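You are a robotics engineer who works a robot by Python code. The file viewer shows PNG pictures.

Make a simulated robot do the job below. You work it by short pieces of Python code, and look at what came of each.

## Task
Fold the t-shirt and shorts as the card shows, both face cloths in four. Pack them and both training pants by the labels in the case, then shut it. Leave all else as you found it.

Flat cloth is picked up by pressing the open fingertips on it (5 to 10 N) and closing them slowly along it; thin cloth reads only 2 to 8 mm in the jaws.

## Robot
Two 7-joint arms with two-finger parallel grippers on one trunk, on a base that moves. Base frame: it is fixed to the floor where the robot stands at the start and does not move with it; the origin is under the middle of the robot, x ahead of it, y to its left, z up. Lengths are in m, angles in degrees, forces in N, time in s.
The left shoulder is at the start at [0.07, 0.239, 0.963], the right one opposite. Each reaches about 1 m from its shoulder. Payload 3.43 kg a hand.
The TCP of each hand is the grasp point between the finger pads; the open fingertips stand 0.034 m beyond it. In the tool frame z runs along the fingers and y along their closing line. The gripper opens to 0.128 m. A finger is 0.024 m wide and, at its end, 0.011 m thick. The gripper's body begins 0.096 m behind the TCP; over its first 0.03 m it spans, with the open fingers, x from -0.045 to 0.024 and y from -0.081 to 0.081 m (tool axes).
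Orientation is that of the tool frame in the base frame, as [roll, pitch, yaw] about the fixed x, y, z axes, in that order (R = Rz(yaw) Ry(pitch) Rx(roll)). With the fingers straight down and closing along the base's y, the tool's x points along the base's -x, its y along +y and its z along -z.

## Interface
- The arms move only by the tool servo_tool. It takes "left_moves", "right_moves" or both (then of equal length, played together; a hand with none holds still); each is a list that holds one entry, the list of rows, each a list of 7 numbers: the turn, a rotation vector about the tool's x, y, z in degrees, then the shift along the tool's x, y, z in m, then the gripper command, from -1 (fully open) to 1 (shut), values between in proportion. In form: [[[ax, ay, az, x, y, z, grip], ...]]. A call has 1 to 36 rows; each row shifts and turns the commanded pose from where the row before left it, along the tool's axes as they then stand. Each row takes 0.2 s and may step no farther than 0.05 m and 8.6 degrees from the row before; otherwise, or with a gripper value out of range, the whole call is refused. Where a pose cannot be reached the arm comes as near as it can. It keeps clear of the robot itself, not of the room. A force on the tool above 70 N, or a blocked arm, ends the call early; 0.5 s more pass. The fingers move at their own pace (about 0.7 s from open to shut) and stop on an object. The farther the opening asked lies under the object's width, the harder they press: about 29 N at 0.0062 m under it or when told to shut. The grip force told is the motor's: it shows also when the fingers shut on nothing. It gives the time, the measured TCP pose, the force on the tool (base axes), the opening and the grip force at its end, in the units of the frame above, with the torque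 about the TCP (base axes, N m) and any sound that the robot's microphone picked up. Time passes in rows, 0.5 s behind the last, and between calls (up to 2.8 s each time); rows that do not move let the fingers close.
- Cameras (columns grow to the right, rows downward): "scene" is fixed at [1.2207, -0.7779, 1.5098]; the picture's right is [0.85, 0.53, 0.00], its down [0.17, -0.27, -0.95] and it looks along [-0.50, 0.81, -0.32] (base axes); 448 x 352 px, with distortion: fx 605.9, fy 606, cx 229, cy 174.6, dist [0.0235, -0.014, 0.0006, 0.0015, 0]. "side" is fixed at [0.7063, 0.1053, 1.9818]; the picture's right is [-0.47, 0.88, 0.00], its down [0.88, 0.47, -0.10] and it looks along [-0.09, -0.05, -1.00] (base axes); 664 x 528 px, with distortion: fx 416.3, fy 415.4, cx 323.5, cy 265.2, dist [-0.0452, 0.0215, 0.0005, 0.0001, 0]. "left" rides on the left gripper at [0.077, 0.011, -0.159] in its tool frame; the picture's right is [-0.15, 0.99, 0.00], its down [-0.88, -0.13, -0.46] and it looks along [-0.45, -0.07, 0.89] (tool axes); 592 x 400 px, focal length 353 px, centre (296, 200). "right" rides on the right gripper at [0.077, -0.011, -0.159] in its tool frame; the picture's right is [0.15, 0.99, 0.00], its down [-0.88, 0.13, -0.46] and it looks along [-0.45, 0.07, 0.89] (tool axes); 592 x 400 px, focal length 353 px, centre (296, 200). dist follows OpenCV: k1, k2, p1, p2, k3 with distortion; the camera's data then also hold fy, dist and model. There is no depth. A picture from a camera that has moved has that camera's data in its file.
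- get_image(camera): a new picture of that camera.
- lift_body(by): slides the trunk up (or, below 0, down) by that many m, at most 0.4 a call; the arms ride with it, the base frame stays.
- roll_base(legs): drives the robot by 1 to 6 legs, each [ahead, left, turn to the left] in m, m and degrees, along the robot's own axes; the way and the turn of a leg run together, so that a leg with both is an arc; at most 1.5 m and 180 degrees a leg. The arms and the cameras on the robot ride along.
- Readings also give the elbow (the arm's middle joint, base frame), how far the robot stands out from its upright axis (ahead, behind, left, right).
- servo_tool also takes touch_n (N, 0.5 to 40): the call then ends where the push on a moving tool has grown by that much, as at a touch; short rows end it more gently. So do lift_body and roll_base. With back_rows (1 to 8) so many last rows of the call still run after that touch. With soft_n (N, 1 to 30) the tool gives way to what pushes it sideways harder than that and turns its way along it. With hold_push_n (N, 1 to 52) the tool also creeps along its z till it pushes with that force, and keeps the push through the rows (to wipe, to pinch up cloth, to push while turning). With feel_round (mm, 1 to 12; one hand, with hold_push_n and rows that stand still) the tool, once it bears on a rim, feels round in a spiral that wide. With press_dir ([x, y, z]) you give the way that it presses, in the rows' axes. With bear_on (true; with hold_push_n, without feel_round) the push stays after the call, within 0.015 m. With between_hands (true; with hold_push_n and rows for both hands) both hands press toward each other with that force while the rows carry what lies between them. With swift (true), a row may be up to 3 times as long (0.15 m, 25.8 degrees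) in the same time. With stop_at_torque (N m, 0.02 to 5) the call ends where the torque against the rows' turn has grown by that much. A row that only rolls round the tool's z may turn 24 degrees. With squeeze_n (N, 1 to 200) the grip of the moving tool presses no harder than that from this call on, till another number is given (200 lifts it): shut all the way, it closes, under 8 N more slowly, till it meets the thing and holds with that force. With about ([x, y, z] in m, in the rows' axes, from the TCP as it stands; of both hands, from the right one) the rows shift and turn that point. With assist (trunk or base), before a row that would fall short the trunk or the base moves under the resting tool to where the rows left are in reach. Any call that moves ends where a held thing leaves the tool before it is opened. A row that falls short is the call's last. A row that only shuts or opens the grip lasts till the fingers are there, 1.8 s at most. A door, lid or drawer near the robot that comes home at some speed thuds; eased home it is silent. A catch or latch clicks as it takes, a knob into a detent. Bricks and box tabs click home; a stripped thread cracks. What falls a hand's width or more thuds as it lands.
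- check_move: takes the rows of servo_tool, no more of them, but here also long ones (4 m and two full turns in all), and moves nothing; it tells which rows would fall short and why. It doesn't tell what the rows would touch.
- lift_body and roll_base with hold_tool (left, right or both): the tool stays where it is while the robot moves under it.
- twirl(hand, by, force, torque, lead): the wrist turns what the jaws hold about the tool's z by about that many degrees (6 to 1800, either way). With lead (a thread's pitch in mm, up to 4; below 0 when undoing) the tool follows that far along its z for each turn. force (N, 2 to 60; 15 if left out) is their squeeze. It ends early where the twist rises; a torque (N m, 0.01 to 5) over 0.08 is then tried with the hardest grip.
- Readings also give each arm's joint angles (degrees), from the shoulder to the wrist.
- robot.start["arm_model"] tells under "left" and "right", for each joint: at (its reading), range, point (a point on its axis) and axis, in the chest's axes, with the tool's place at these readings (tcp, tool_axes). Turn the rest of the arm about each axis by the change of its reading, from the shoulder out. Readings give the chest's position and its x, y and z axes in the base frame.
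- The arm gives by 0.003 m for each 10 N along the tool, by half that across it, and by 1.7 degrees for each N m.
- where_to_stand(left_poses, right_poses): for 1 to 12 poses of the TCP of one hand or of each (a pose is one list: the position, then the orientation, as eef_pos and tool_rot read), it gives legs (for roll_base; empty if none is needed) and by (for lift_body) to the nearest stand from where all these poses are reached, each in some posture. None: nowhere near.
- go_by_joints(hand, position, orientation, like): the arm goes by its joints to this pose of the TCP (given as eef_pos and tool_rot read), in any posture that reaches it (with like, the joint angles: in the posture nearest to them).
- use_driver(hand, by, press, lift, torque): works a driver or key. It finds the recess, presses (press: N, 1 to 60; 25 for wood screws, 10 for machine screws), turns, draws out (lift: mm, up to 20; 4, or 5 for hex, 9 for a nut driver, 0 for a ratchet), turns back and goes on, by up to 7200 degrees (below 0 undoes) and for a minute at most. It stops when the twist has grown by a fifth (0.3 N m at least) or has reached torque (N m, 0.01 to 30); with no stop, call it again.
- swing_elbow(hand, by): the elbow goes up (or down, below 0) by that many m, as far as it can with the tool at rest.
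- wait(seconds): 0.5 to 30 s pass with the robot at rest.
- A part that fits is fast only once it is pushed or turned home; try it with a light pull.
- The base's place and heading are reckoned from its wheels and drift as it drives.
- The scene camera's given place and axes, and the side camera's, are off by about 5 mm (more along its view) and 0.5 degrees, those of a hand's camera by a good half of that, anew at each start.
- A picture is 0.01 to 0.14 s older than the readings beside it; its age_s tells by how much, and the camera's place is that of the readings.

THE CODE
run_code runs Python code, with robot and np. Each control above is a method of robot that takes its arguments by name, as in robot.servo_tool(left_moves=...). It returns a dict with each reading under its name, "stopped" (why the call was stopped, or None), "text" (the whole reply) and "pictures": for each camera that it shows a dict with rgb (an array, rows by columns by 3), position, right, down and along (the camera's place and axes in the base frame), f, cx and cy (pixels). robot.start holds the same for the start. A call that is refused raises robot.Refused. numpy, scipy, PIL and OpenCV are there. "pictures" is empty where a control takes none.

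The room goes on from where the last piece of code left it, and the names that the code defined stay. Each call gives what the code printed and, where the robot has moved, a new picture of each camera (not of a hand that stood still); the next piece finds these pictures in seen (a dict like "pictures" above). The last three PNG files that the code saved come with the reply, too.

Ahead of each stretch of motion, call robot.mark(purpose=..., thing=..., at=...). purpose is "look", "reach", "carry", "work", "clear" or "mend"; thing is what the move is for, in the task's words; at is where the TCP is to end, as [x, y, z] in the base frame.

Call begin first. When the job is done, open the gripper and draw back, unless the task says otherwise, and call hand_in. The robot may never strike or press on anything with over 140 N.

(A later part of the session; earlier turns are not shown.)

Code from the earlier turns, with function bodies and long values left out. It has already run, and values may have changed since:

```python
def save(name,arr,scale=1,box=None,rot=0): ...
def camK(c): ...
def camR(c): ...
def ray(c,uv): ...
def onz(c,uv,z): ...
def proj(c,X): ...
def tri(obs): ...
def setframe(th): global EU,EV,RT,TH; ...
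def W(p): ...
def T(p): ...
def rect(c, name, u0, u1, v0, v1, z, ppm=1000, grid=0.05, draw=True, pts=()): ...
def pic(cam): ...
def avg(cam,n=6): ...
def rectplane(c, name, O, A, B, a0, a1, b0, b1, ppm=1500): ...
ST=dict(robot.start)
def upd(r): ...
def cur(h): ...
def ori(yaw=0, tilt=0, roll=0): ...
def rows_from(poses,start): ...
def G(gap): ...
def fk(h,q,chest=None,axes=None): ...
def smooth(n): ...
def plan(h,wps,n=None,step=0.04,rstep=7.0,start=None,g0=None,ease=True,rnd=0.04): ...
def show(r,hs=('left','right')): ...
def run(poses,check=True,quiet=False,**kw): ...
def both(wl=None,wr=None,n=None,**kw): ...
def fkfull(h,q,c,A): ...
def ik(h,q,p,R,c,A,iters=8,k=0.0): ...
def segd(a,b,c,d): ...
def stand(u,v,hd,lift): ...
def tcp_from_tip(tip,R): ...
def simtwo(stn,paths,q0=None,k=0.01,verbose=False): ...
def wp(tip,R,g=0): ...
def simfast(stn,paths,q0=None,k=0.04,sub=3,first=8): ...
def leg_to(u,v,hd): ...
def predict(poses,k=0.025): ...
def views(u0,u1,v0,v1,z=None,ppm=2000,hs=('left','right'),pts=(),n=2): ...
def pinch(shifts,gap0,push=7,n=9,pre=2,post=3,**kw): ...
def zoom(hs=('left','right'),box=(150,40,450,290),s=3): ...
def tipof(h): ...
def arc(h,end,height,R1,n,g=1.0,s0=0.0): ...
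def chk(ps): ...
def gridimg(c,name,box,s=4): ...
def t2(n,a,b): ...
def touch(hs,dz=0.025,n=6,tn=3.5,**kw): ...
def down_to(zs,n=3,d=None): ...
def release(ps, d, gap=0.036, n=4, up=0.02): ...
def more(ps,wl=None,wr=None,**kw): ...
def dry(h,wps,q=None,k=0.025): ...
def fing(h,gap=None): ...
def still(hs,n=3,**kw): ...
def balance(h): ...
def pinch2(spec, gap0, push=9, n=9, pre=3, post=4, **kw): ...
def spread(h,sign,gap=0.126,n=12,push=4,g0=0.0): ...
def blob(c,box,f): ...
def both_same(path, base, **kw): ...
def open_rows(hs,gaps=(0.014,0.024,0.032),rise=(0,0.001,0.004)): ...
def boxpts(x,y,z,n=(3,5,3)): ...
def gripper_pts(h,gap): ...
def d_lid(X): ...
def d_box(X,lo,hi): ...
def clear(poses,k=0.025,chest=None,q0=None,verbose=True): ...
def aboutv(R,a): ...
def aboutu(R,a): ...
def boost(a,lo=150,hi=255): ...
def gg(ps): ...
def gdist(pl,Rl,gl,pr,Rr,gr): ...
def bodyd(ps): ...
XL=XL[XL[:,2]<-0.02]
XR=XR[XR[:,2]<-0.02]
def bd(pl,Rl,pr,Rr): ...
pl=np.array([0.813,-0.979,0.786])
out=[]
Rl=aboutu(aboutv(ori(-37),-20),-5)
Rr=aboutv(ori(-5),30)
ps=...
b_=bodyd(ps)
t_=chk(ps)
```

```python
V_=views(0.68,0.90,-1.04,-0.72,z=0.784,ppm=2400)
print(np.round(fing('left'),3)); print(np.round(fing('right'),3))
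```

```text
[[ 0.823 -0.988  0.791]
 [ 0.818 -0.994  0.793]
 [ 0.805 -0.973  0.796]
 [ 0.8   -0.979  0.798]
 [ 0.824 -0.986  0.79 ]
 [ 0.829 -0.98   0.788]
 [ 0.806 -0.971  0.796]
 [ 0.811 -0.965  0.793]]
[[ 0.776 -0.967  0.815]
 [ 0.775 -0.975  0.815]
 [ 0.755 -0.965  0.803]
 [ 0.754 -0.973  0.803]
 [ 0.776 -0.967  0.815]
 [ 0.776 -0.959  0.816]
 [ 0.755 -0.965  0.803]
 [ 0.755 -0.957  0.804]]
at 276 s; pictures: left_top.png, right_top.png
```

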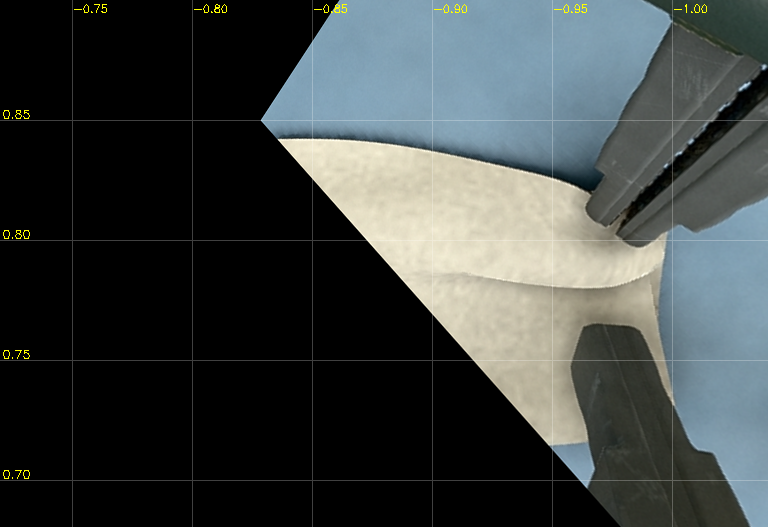

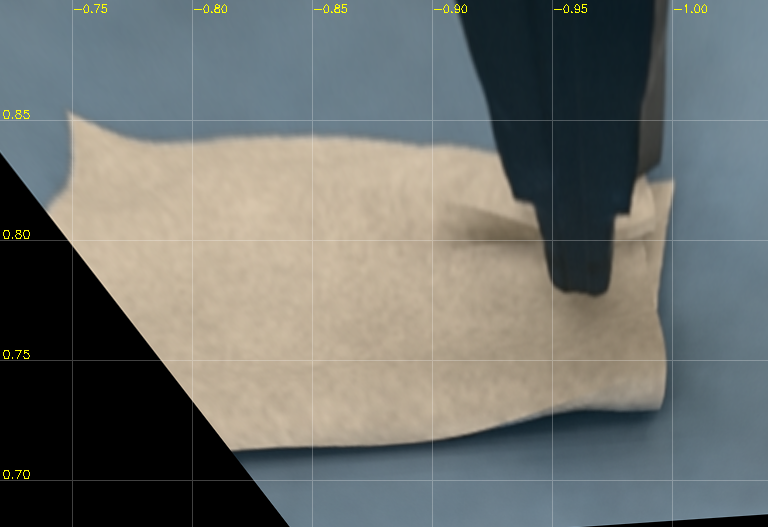

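```python
robot.mark(purpose='mend',thing='cream face cloth',at=list(map(float,cur('right')[0]+W([-0.025,0,-0.016]))))
p,R=cur('left'); p2,R2=cur('right')
ps={'left':[(p+W([-0.007,0,-0.002])*s,R,1.0) for s in smooth(3)],'right':[(p2+W([0.007,0,-0.012])*s,R2,1.0) for s in smooth(3)]}
r=run(ps,quiet=True)
dn=lambda h: list(map(float,cur(h)[1].inv().apply([0,0,-1])))
r=still(['left'],3,hold_push_n=7,bear_on=True,press_dir=dn('left')); show(r)
p2,R2=cur('right')
ps={'right':[(p2,R2,1.0)]*3+[(p2+W([-0.03,0,0])*s,R2,1.0) for s in smooth(7)]}
r=run(ps,hold_push_n=3.5,press_dir=dn('right')); show(r)
V_=views(0.68,0.90,-1.04,-0.72,z=0.784,ppm=2400)
```

```text
t 278.3 stopped None
left T [ 0.8195 -0.9764  0.8203] rot [-164.0, -12.5, 165.0] F [ 0.7 -0.4  4.7] gap 0.0026 gf 29.4 elb [ 0.71 -0.68  1.08] q [85.3, -4.9, -93.8, 56.2, 107.4, -90.0, 22.7]
right T [ 0.7552 -0.9653  0.8268] rot [177.1, 29.7, -161.2] F [ 1.   2.1 -0.1] gap 0.0 gf 22.3 elb [ 0.65 -1.3   1.04] q [79.3, 34.3, -92.7, 131.9, -132.1, 93.3, -78.1]
  > left joints allow a turn about the tool's z of: [190.0, -170.0]
t 280.8 stopped None
right T [ 0.7259 -0.9651  0.8216] rot [177.0, 29.9, -161.2] F [3.7 2.6 2.9] gap 0.0 gf 22.5 elb [ 0.65 -1.3   1.03] q [78.0, 34.0, -93.6, 136.5, -133.9, 96.4, -74.1]
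  > right joints allow a turn about the tool's z of: [270.0, -140.0]
t 280.8 stopped None
left T [ 0.8193 -0.9764  0.8198] rot [-163.9, -12.5, 165.0] F [ 0.2 -0.3  6. ] gap 0.0026 gf 29.3 elb [ 0.71 -0.68  1.08] q [85.2, -4.9, -93.7, 56.1, 107.3, -90.0, 22.7]
right T [ 0.7259 -0.9651  0.8216] rot [177.0, 29.9, -161.2] F [3.7 2.6 2.9] gap 0.0 gf 22.5 elb [ 0.65 -1.3   1.03] q [78.0, 34.0, -93.6, 136.5, -133.9, 96.4, -74.1]
  > right joints allow a turn about the tool's z of: [270.0, -140.0]
at 281 s; pictures: scene, right, left, side, left_top.png, right_top.png
```

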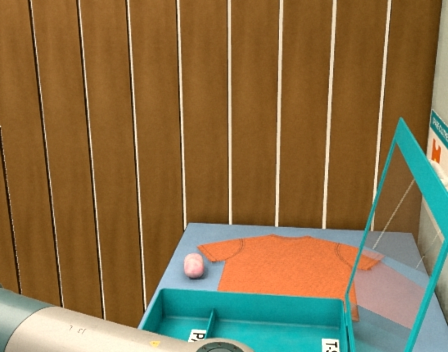

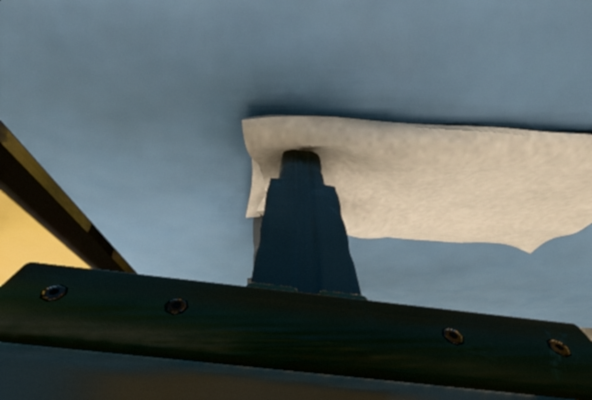

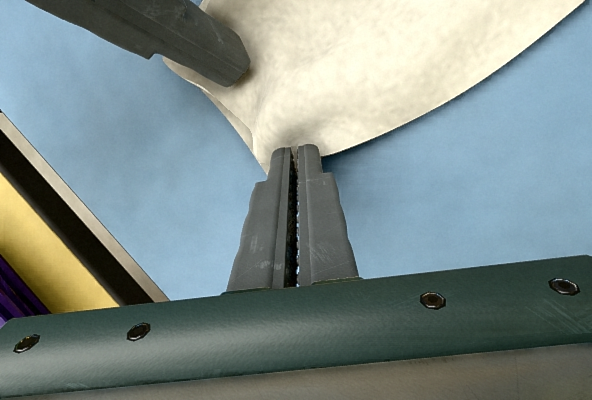

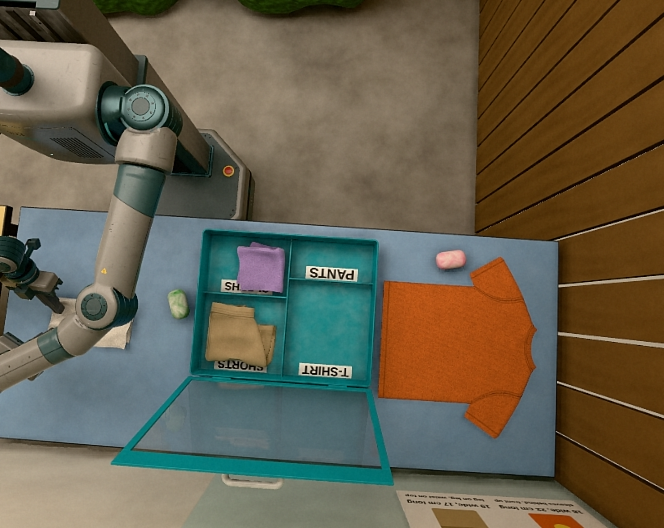

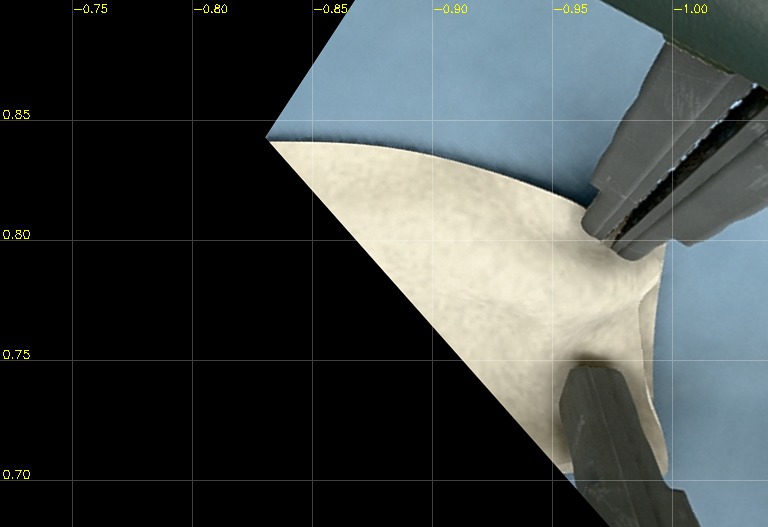

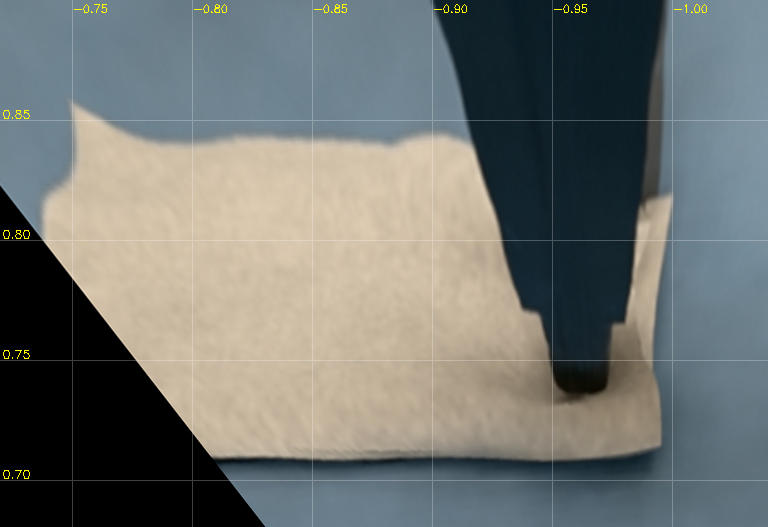

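```python
p,R=cur('left'); tl=tipof('left'); tr=tipof('right'); Rr=cur('right')[1]
L0=[(p+np.array([0,0,z]),R,G(g)) for g,z in((0.013,0.001),(0.02,0.003),(0.022,0.008))]
pr=plan('right',[wp(tr+[0,-0.003,0.03],Rr,1),wp([0.75,-1.08,0.88],aboutv(ori(-5),20),G(0.02)),wp([0.75,-1.18,0.96],ori(-10,5),G(0.05))],n=13)
pl_=L0+plan('left',[wp(tl+[0.003,0,0.04],R,G(0.026)),wp([0.775,-0.875,0.85],ori(-3),G(0.058)),wp([0.771,-0.868,0.83],ori(0),G(0.058))],start=L0[-1][:2],g0=L0[-1][2],n=10)
ps={'left':pl_,'right':pr}
predict(ps); gg(ps); print(bodyd(ps))
robot.mark(purpose='reach',thing='cream face cloth',at=list(map(float,ps['left'][-1][0])))
r=run(ps); V_=views(0.66,0.90,-1.04,-0.70,z=0.785,ppm=2200)
```

```text
left n 13 elbow min [ 0.71 -0.68  1.07] max [ 0.72 -0.54  1.14] wrist max [ 0.9  -0.87  1.12] err 0.000 lim 0.81 q [ 92.  14. -95.  99.  92. -85.  85.]
right n 13 elbow min [ 0.53 -1.44  1.05] max [ 0.65 -1.3   1.16] wrist max [ 0.73 -0.97  1.23] err 0.000 lim 0.91 q [ 102.   59.  -86.  116.  -83.   98. -112.]
arms apart 0.09
grippers apart 0.036 at row 3, end 0.169
0.046895064839390786
t 284.0 stopped None
left T [ 0.7708 -0.8683  0.8613] rot [-179.9, 0.1, -155.7] F [ 0.7 -0.3  0.3] gap 0.0581 gf 0.0 elb [ 0.71 -0.54  1.15] q [96.4, 13.7, -100.8, 99.7, 94.5, -79.6, 85.0]
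right T [ 0.7465 -1.1804  0.9924] rot [179.9, 5.0, -165.6] F [-0.   0.7 -0.5] gap 0.05 gf 0.2 elb [ 0.53 -1.44  1.15] q [97.0, 59.3, -80.0, 116.9, -84.2, 100.7, -112.0]
  > left joints allow a turn about the tool's z of: [250.0, -90.0]
  > right joints allow a turn about the tool's z of: [280.0, -60.0]
at 284 s; pictures: scene, right, left, side, left_top.png, right_top.png
```

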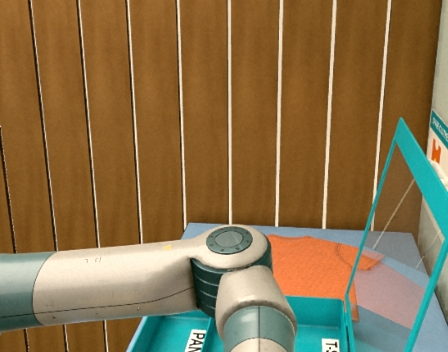

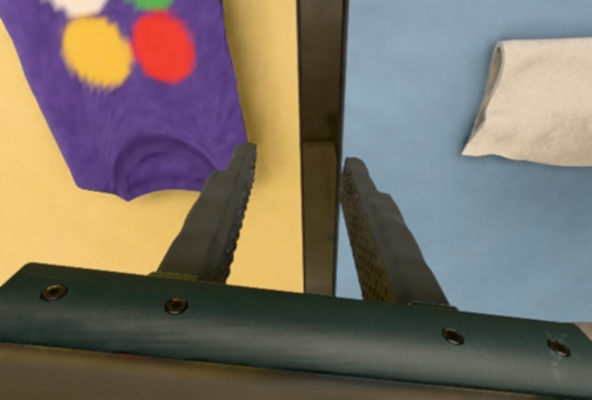

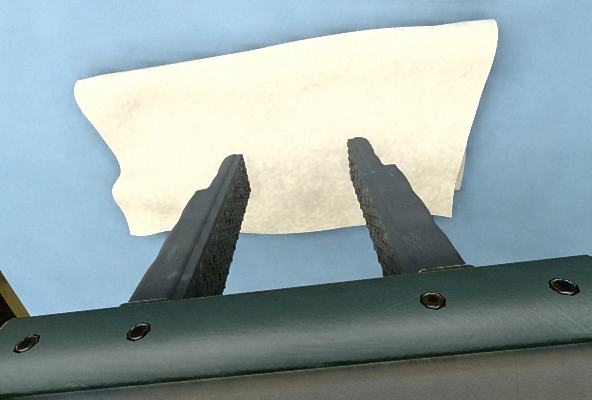

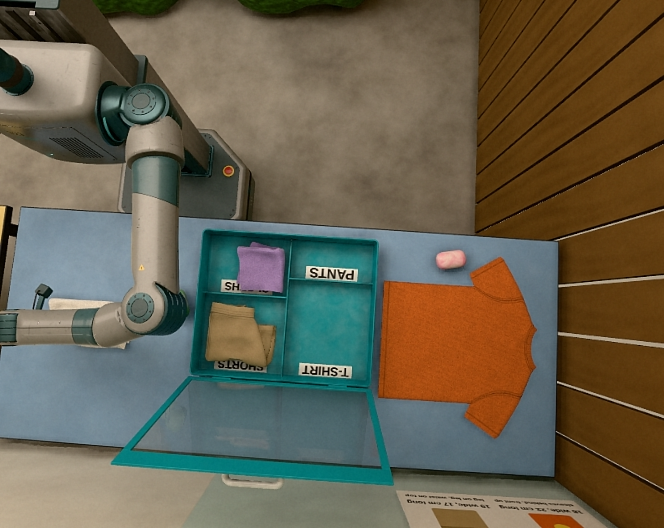

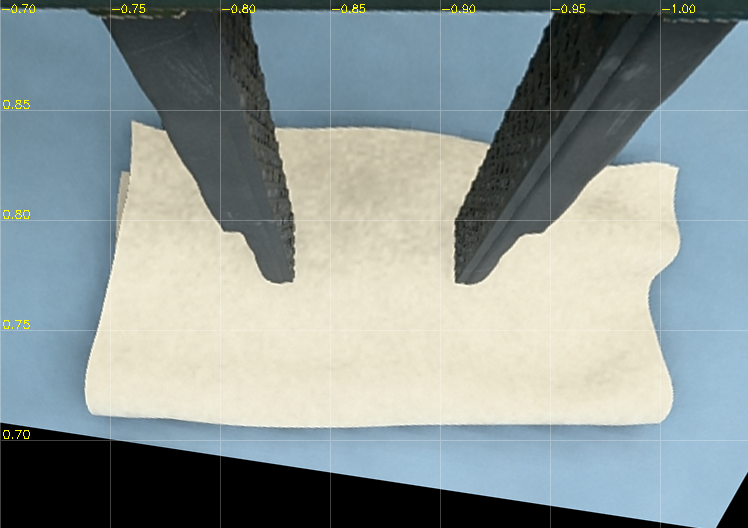

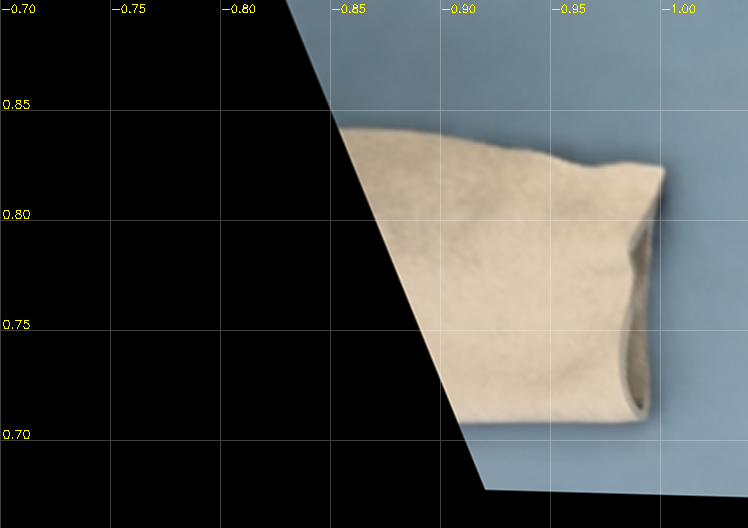

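```python
ps=both([wp([0.774,-0.875,0.793],ori(-1),G(0.058))],n=4)
robot.mark(purpose='reach',thing='cream face cloth',at=list(map(float,ps['left'][-1][0])))
r=run(ps,quiet=True)
r=still(['left'],4,hold_push_n=7); b=balance('left')
robot.mark(purpose='work',thing='cream face cloth',at=list(map(float,cur('left')[0])))
r=pinch2({'left':([0,0,0],0.6*b,0.6*b)},0.058,push=9.5,pre=2)
V_=views(0.66,0.90,-1.04,-0.70,z=0.785,ppm=2200)
```

```text
left F tool [-0.5  0.3 -6.2] load centre y -0.0079 of +-0.0330, x 0.0089 tool y in table [0.012 1.    0.   ] z 0.821
t 291.5 stopped None
left T [ 0.7746 -0.8752  0.8218] rot [-179.7, -0.1, -156.2] F [0.4 0.  9.8] gap 0.01 gf 26.4 elb [ 0.71 -0.55  1.13] q [92.7, 12.4, -102.2, 97.4, 91.3, -77.9, 84.0]
  > left joints allow a turn about the tool's z of: [250.0, -90.0]
at 292 s; pictures: scene, left, side, left_top.png, right_top.png
```

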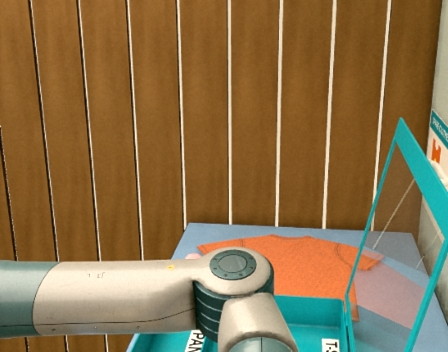

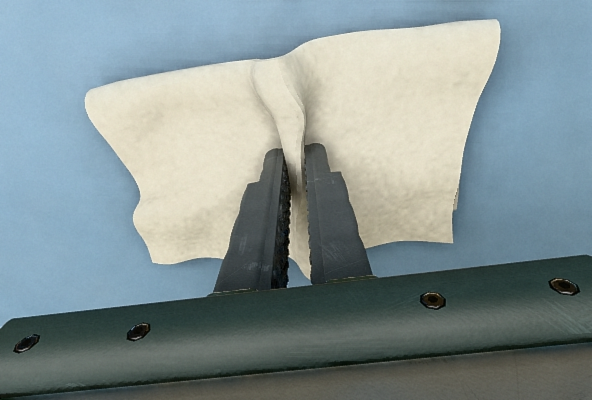

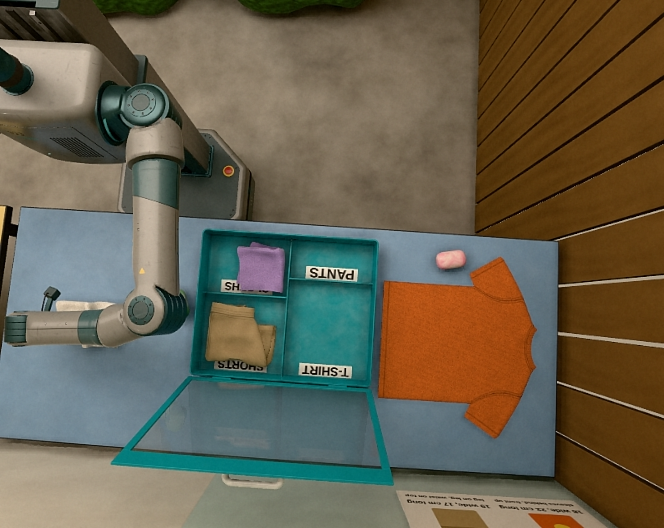

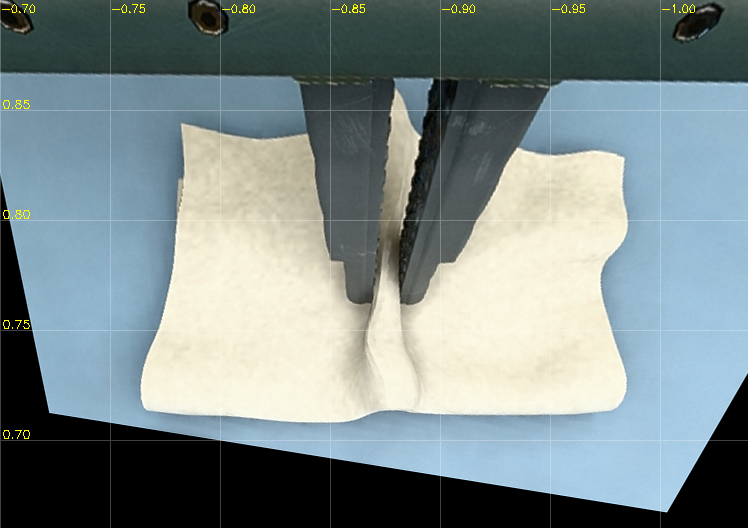

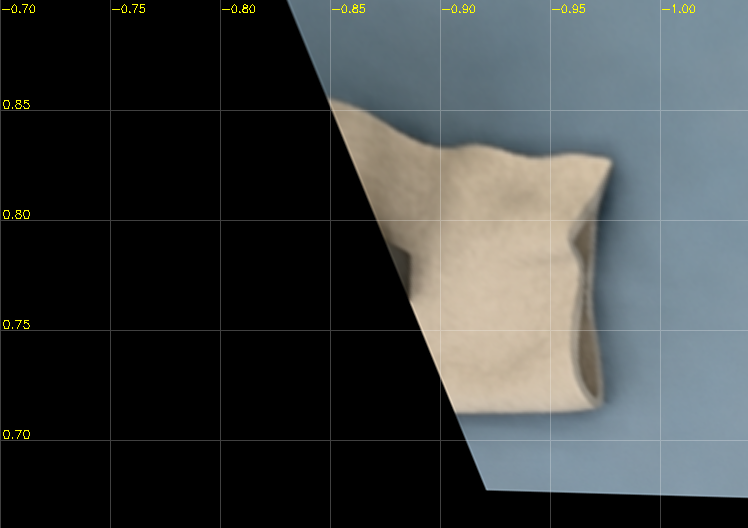

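```python
ps=both([wp([0.774,-0.875,0.89],ori(0),1),wp([0.74,-0.82,0.96],ori(0),1)],step=0.025,rnd=0.04)
robot.mark(purpose='carry',thing='cream face cloth',at=list(map(float,ps['left'][-1][0])))
r=run(ps); zoom(('left','right'),box=(100,0,592,300),s=1.6)
```

```text
t 294.0 stopped None
left T [ 0.7397 -0.8198  0.9907] rot [179.8, -0.2, -155.7] F [ 0.6 -0.5 -1.3] gap 0.0096 gf 26.5 elb [ 0.68 -0.49  1.23] q [106.7, 20.9, -93.3, 107.0, 105.8, -88.2, 85.3]
  > left joints allow a turn about the tool's z of: [260.0, -90.0]
at 295 s; pictures: scene, left, side, zoom.png
```

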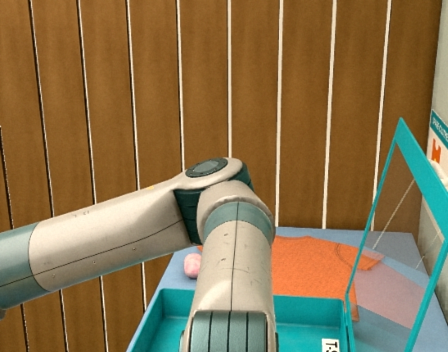

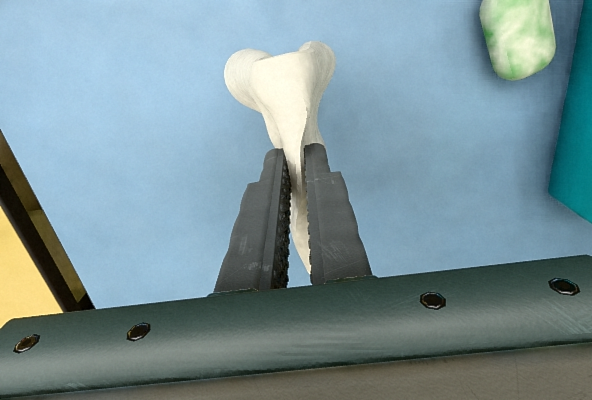

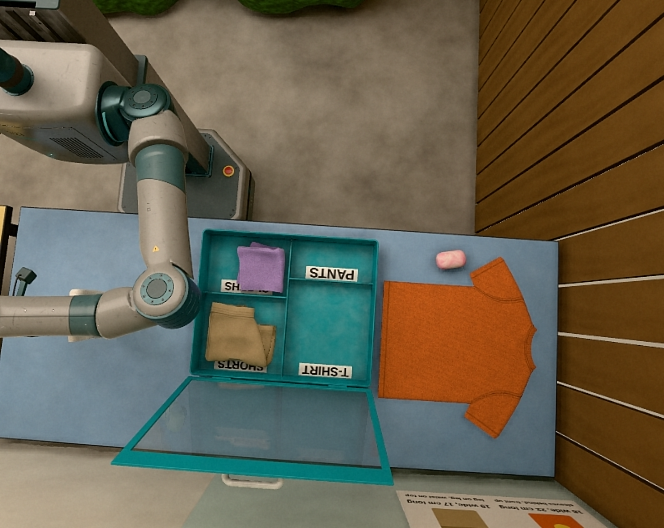

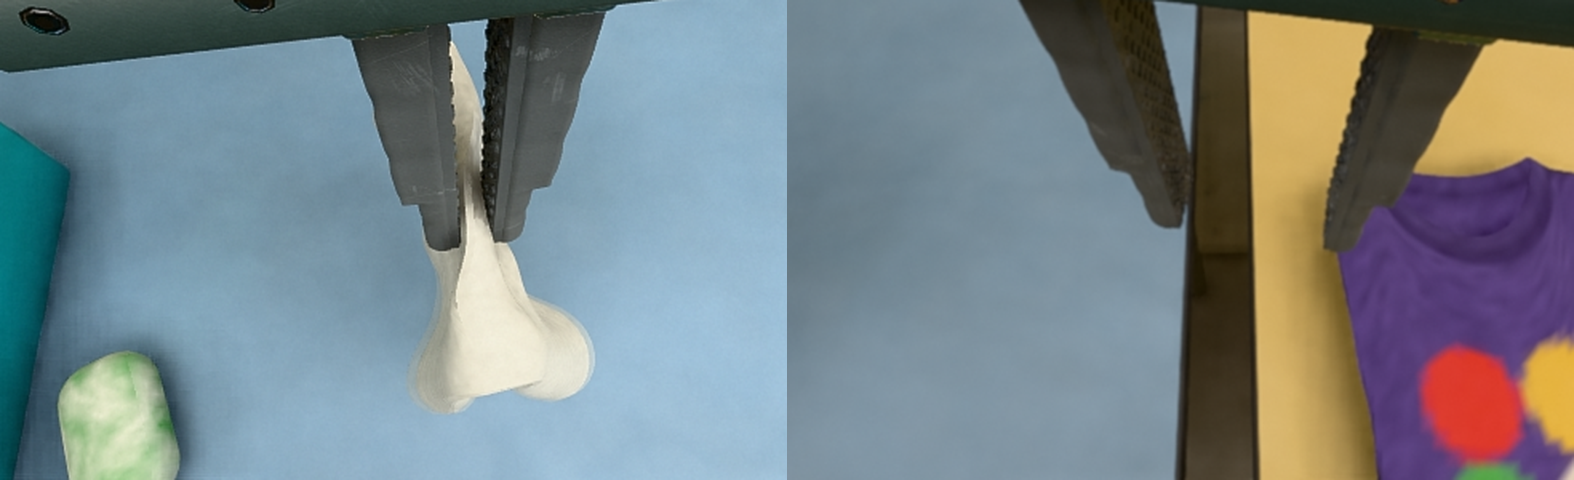

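```python
ps=both([wp([0.66,-0.62,0.985],ori(0),1),wp([0.585,-0.41,0.98],ori(0,-2,5),1),wp([0.572,-0.345,0.94],ori(0,-4,15),1)],step=0.032,rnd=0.05)
clear(ps); predict(ps); print(chk(ps))
ps2=more(ps,[wp([0.572,-0.35,0.897],ori(0,-4,22),1),wp([0.572,-0.435,0.878],ori(0,-5,22),1),wp([0.572,-0.505,0.815],ori(0,-5,8),1)],step=0.02,rnd=0.025)
clear(ps2); print(len(ps2['left']),chk(ps2))
```

```text
left {} [ 105   85  -89  134   95 -115   47] elb [ 0.35 -0.19  1.13]
left n 19 elbow min [ 0.35 -0.47  1.13] max [ 0.68 -0.19  1.23] wrist max [ 0.73 -0.41  1.25] err 0.000 lim 1.00 q [ 105.   85.  -89.  134.   95. -115.   47.]
arms apart 0.37
every row is in reach
left {'case': (0.018, 'hand', 31)} [ 87  68 -93 143  87 -96  75] elb [ 0.48 -0.23  1.1 ]
32 every row is in reach
at 296 s; pictures: scene, side
```

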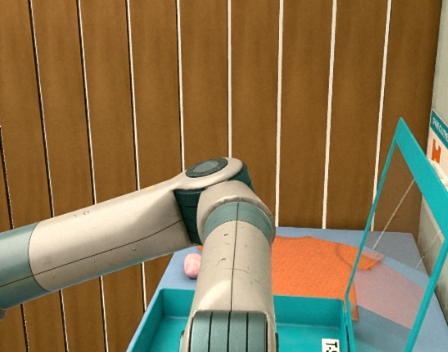

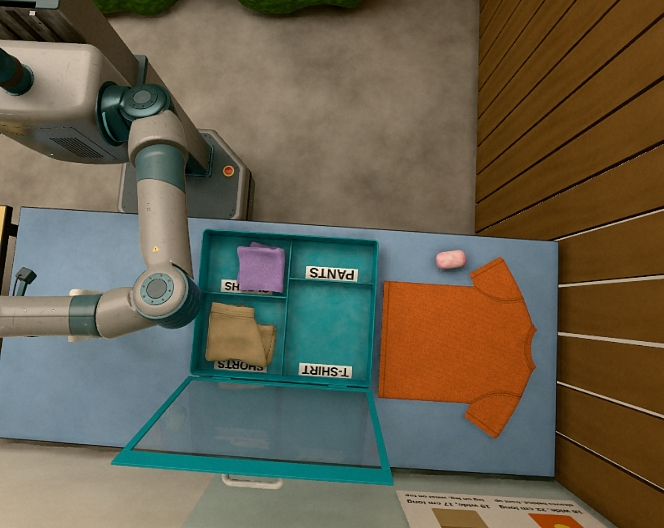

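```python
ps=both([wp([0.66,-0.62,0.985],ori(0),1),wp([0.588,-0.41,0.98],ori(0,-2,5),1),wp([0.578,-0.348,0.938],ori(0,-4,14),1)],step=0.032,rnd=0.05)
robot.mark(purpose='carry',thing='cream face cloth',at=list(map(float,W([0.578,-0.505,0.849]))))
r=run(ps); c=avg('side',3); rect(c,'side_top.png',0.45,0.92,-0.62,-0.02,0.81,ppm=1400)
save('sc.png',avg('scene',2)['rgb'],2)
```

```text
t 300.5 stopped None
left T [ 0.5803 -0.3558  0.97  ] rot [166.4, -4.0, -155.3] F [ 0.6 -0.4  0.1] gap 0.0096 gf 25.9 elb [ 0.35 -0.19  1.13] q [107.4, 85.1, -92.1, 132.7, 95.0, -112.8, 46.5]
  > left joints allow a turn about the tool's z of: [210.0, -120.0]
at 302 s; pictures: scene, left, side, side_top.png, sc.png
```

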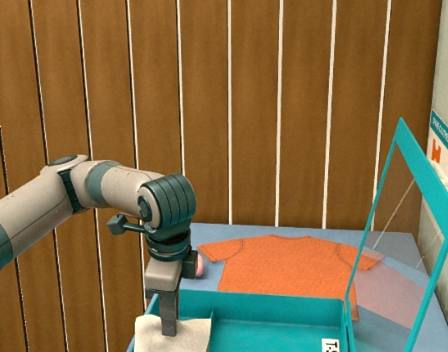

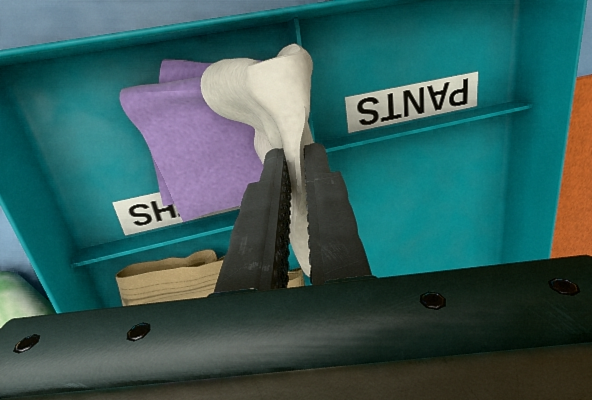

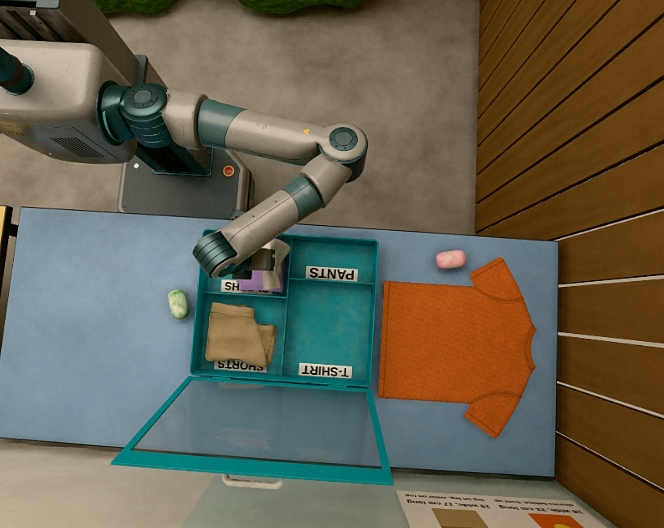

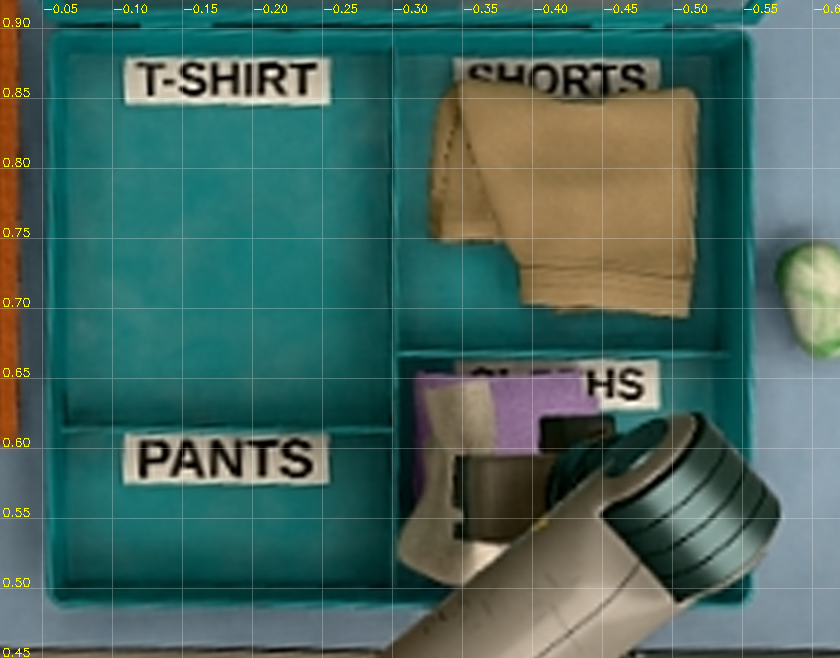

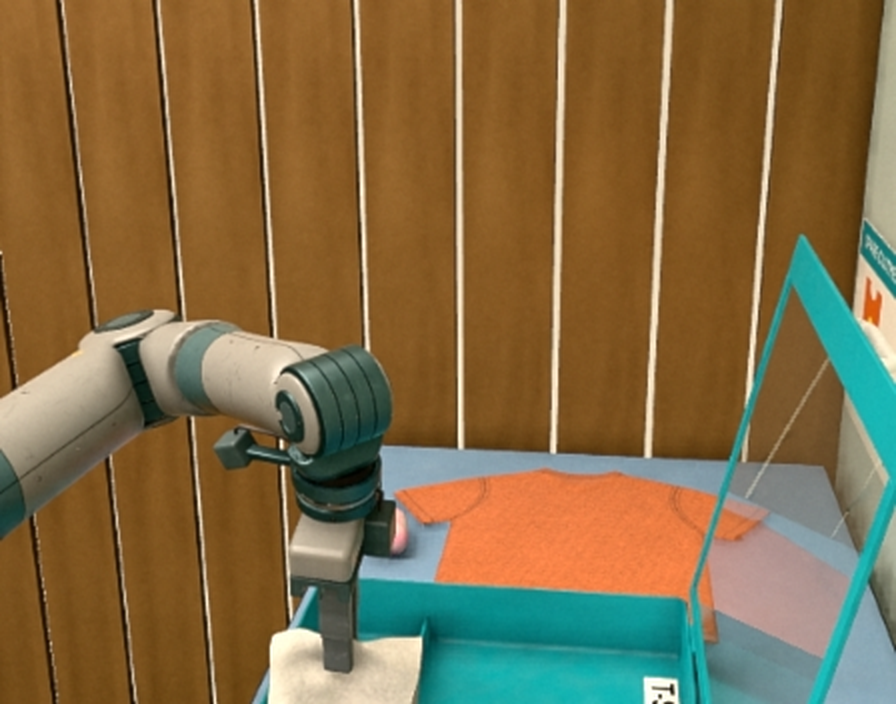

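```python
ps=both([wp([0.578,-0.352,0.907],ori(0,-4,22),1),wp([0.578,-0.415,0.895],ori(0,-5,25),1),wp([0.578,-0.465,0.862],ori(0,-5,20),1),wp([0.578,-0.503,0.818],ori(0,-5,9),1)],step=0.016,rnd=0.025)
clear(ps); print(len(ps['left']))
r=run(ps); c=avg('side',3); rect(c,'side_top.png',0.45,0.72,-0.62,-0.25,0.81,ppm=2000)
V_=views(0.47,0.70,-0.58,-0.28,z=0.805,ppm=2400,hs=('left',))
```

```text
left {'case': (0.02, 'hand', 14)} [ 89  67 -95 142  87 -97  75] elb [ 0.49 -0.23  1.11]
15
t 305.4 stopped None
left T [ 0.5805 -0.5087  0.8507] rot [170.5, -5.0, -155.8] F [0.4 0.7 0.3] gap 0.0092 gf 26.0 elb [ 0.49 -0.23  1.13] q [96.2, 65.9, -104.1, 142.3, 87.4, -93.3, 75.8]
  > left joints allow a turn about the tool's z of: [240.0, -90.0]
at 306 s; pictures: scene, left, side, side_top.png, left_top.png
```

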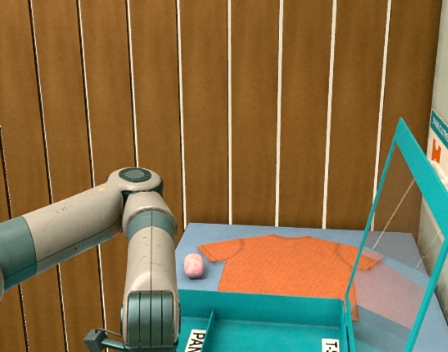

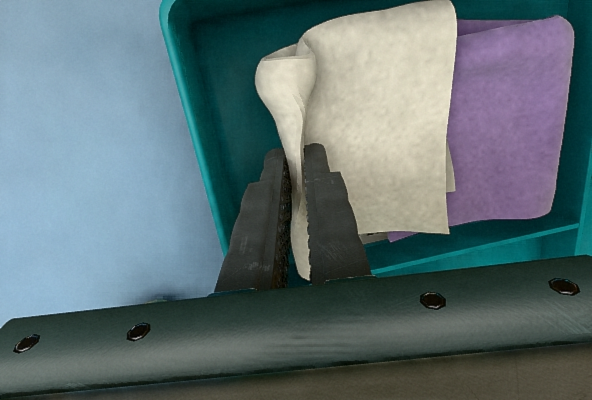

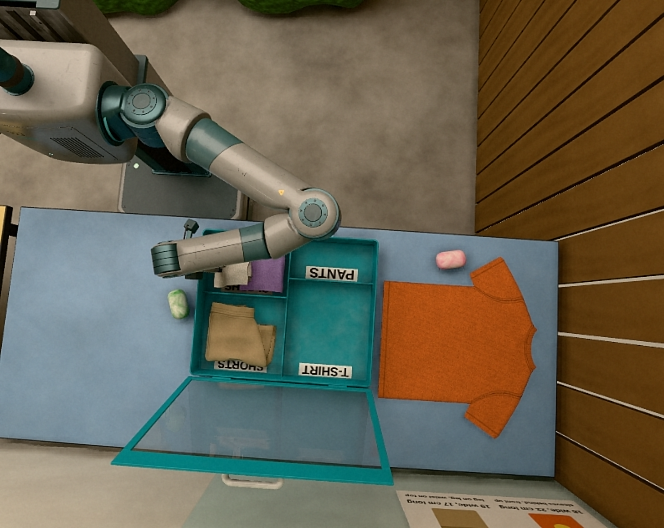

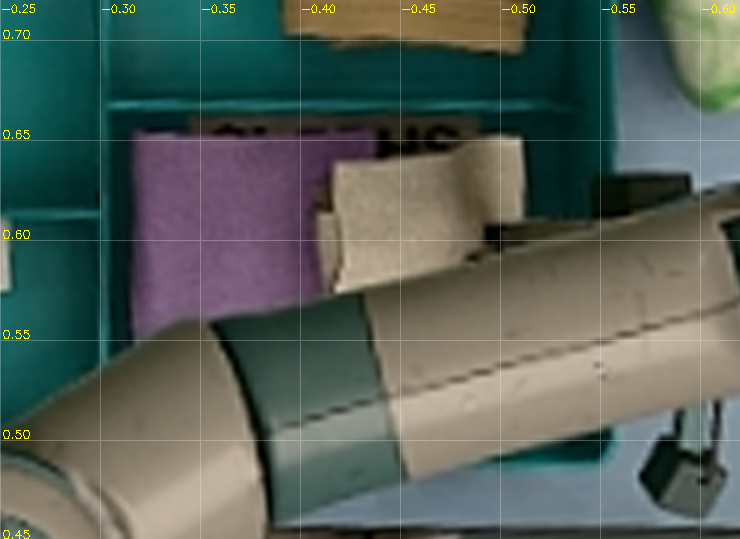

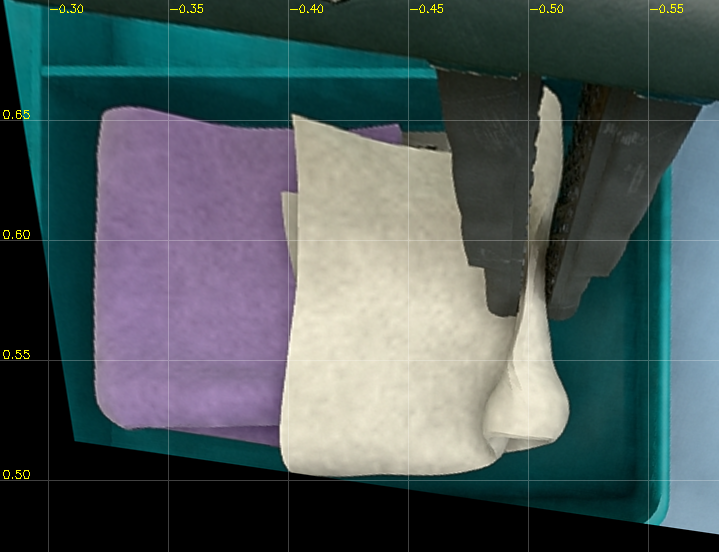

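```python
R=ori(0,-5,10); t0=np.array([0.578,-0.503,0.813])
rows=[(t0,0.0),(t0+[0,0.001,0],0.014),(t0+[0,0.003,0.001],0.021),(t0+[0,0.005,0.004],0.026)]
L0=[(W(tcp_from_tip(t,R)),R,G(g)) for t,g in rows]
L1=plan('left',[wp([0.58,-0.499,0.87],R,G(0.028)),wp([0.60,-0.47,0.95],ori(0,-5,4),G(0.06))],start=L0[-1][:2],g0=L0[-1][2],step=0.025)
ps={'left':L0+L1}; clear(ps)
robot.mark(purpose='clear',thing='cream face cloth',at=list(map(float,ps['left'][-1][0])))
r=run(ps); LV=avg('left',2); save('l.png',LV['rgb'],2,rot=180); rect(LV,'left_top.png',0.47,0.70,-0.58,-0.28,0.805,ppm=2400)
for k in ST: 
    if 'stands' in k or 'trunk' in k or 'robot x' in k or 'chest' in k: print(k,ST[k])
print([ (j['range']) for j in robot.start['arm_model']['left']['joints']] if 'joints' in robot.start['arm_model']['left'] else robot.start['arm_model']['left'])
```

```text
left {'case': (0.011, 'hand', 4)} [ 107   72  -89  133  108 -105   62] elb [ 0.44 -0.21  1.16]
t 308.4 stopped None
left T [ 0.6028 -0.4722  0.9841] rot [176.2, -4.7, -155.3] F [ 0.4 -0.1 -0.1] gap 0.0603 gf 0.1 elb [ 0.44 -0.21  1.17] q [110.6, 72.7, -93.6, 133.6, 107.9, -102.9, 62.2]
  > left joints allow a turn about the tool's z of: [230.0, -110.0]
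trunk travel left (down, up) [-0.593, 0.347]
robot x, y, heading [0.5484, -0.6808, 24.6]
stands out [0.57, 0.3, 0.71, 0.67]
chest position [0.5487, -0.6816, 1.1139]
chest axes [[0.9108, 0.4129, -0.0015], [-0.4129, 0.9108, -0.0001], [0.0014, 0.0007, 1.0]]
{'at': [165.94, 24.31, -146.68, 62.19, 148.97, -115.16, 16.14], 'range': [[-66.0, 170.0], [-23.0, 147.0], [-147.0, 147.0], [2.0, 144.0], [-164.0, 164.0], [-115.0, 115.0], [-172.0, 172.0]], 'point': [[0.0686, 0.1631, -0.0008], [0.0686, 0.2392, -0.0008], [0.0969, 0.2921, 0.1129], [0.1911, 0.3992, 0.3787], [0.2778, 0.3917, 0.4501], [0.4765, 0.3343, 0.5481], [0.4767, 0.3342, 0.4931]], 'axis': [[0.0, -1.0, -0.0002], [-0.9704, -0.0001, 0.2415], [-0.2201, -0.4115, -0.8844], [0.45, 0.7616, -0.4663], [-0.8682, 0.2508, -0.4282], [-0.2778, -0.9606, 0.0005], [-0.0031, 0.0015, 1.0]], 'slides': [False, False, False, False, False, False, False], 'tcp': [0.4773, 0.3339, 0.3121], 'tool_axes': [[-1.0, -0.0003, -0.0031], [-0.0003, 1.0, -0.0015], [0.0031, -0.0015, -1.0]]}
at 308 s; pictures: scene, left, side, l.png, left_top.png
```

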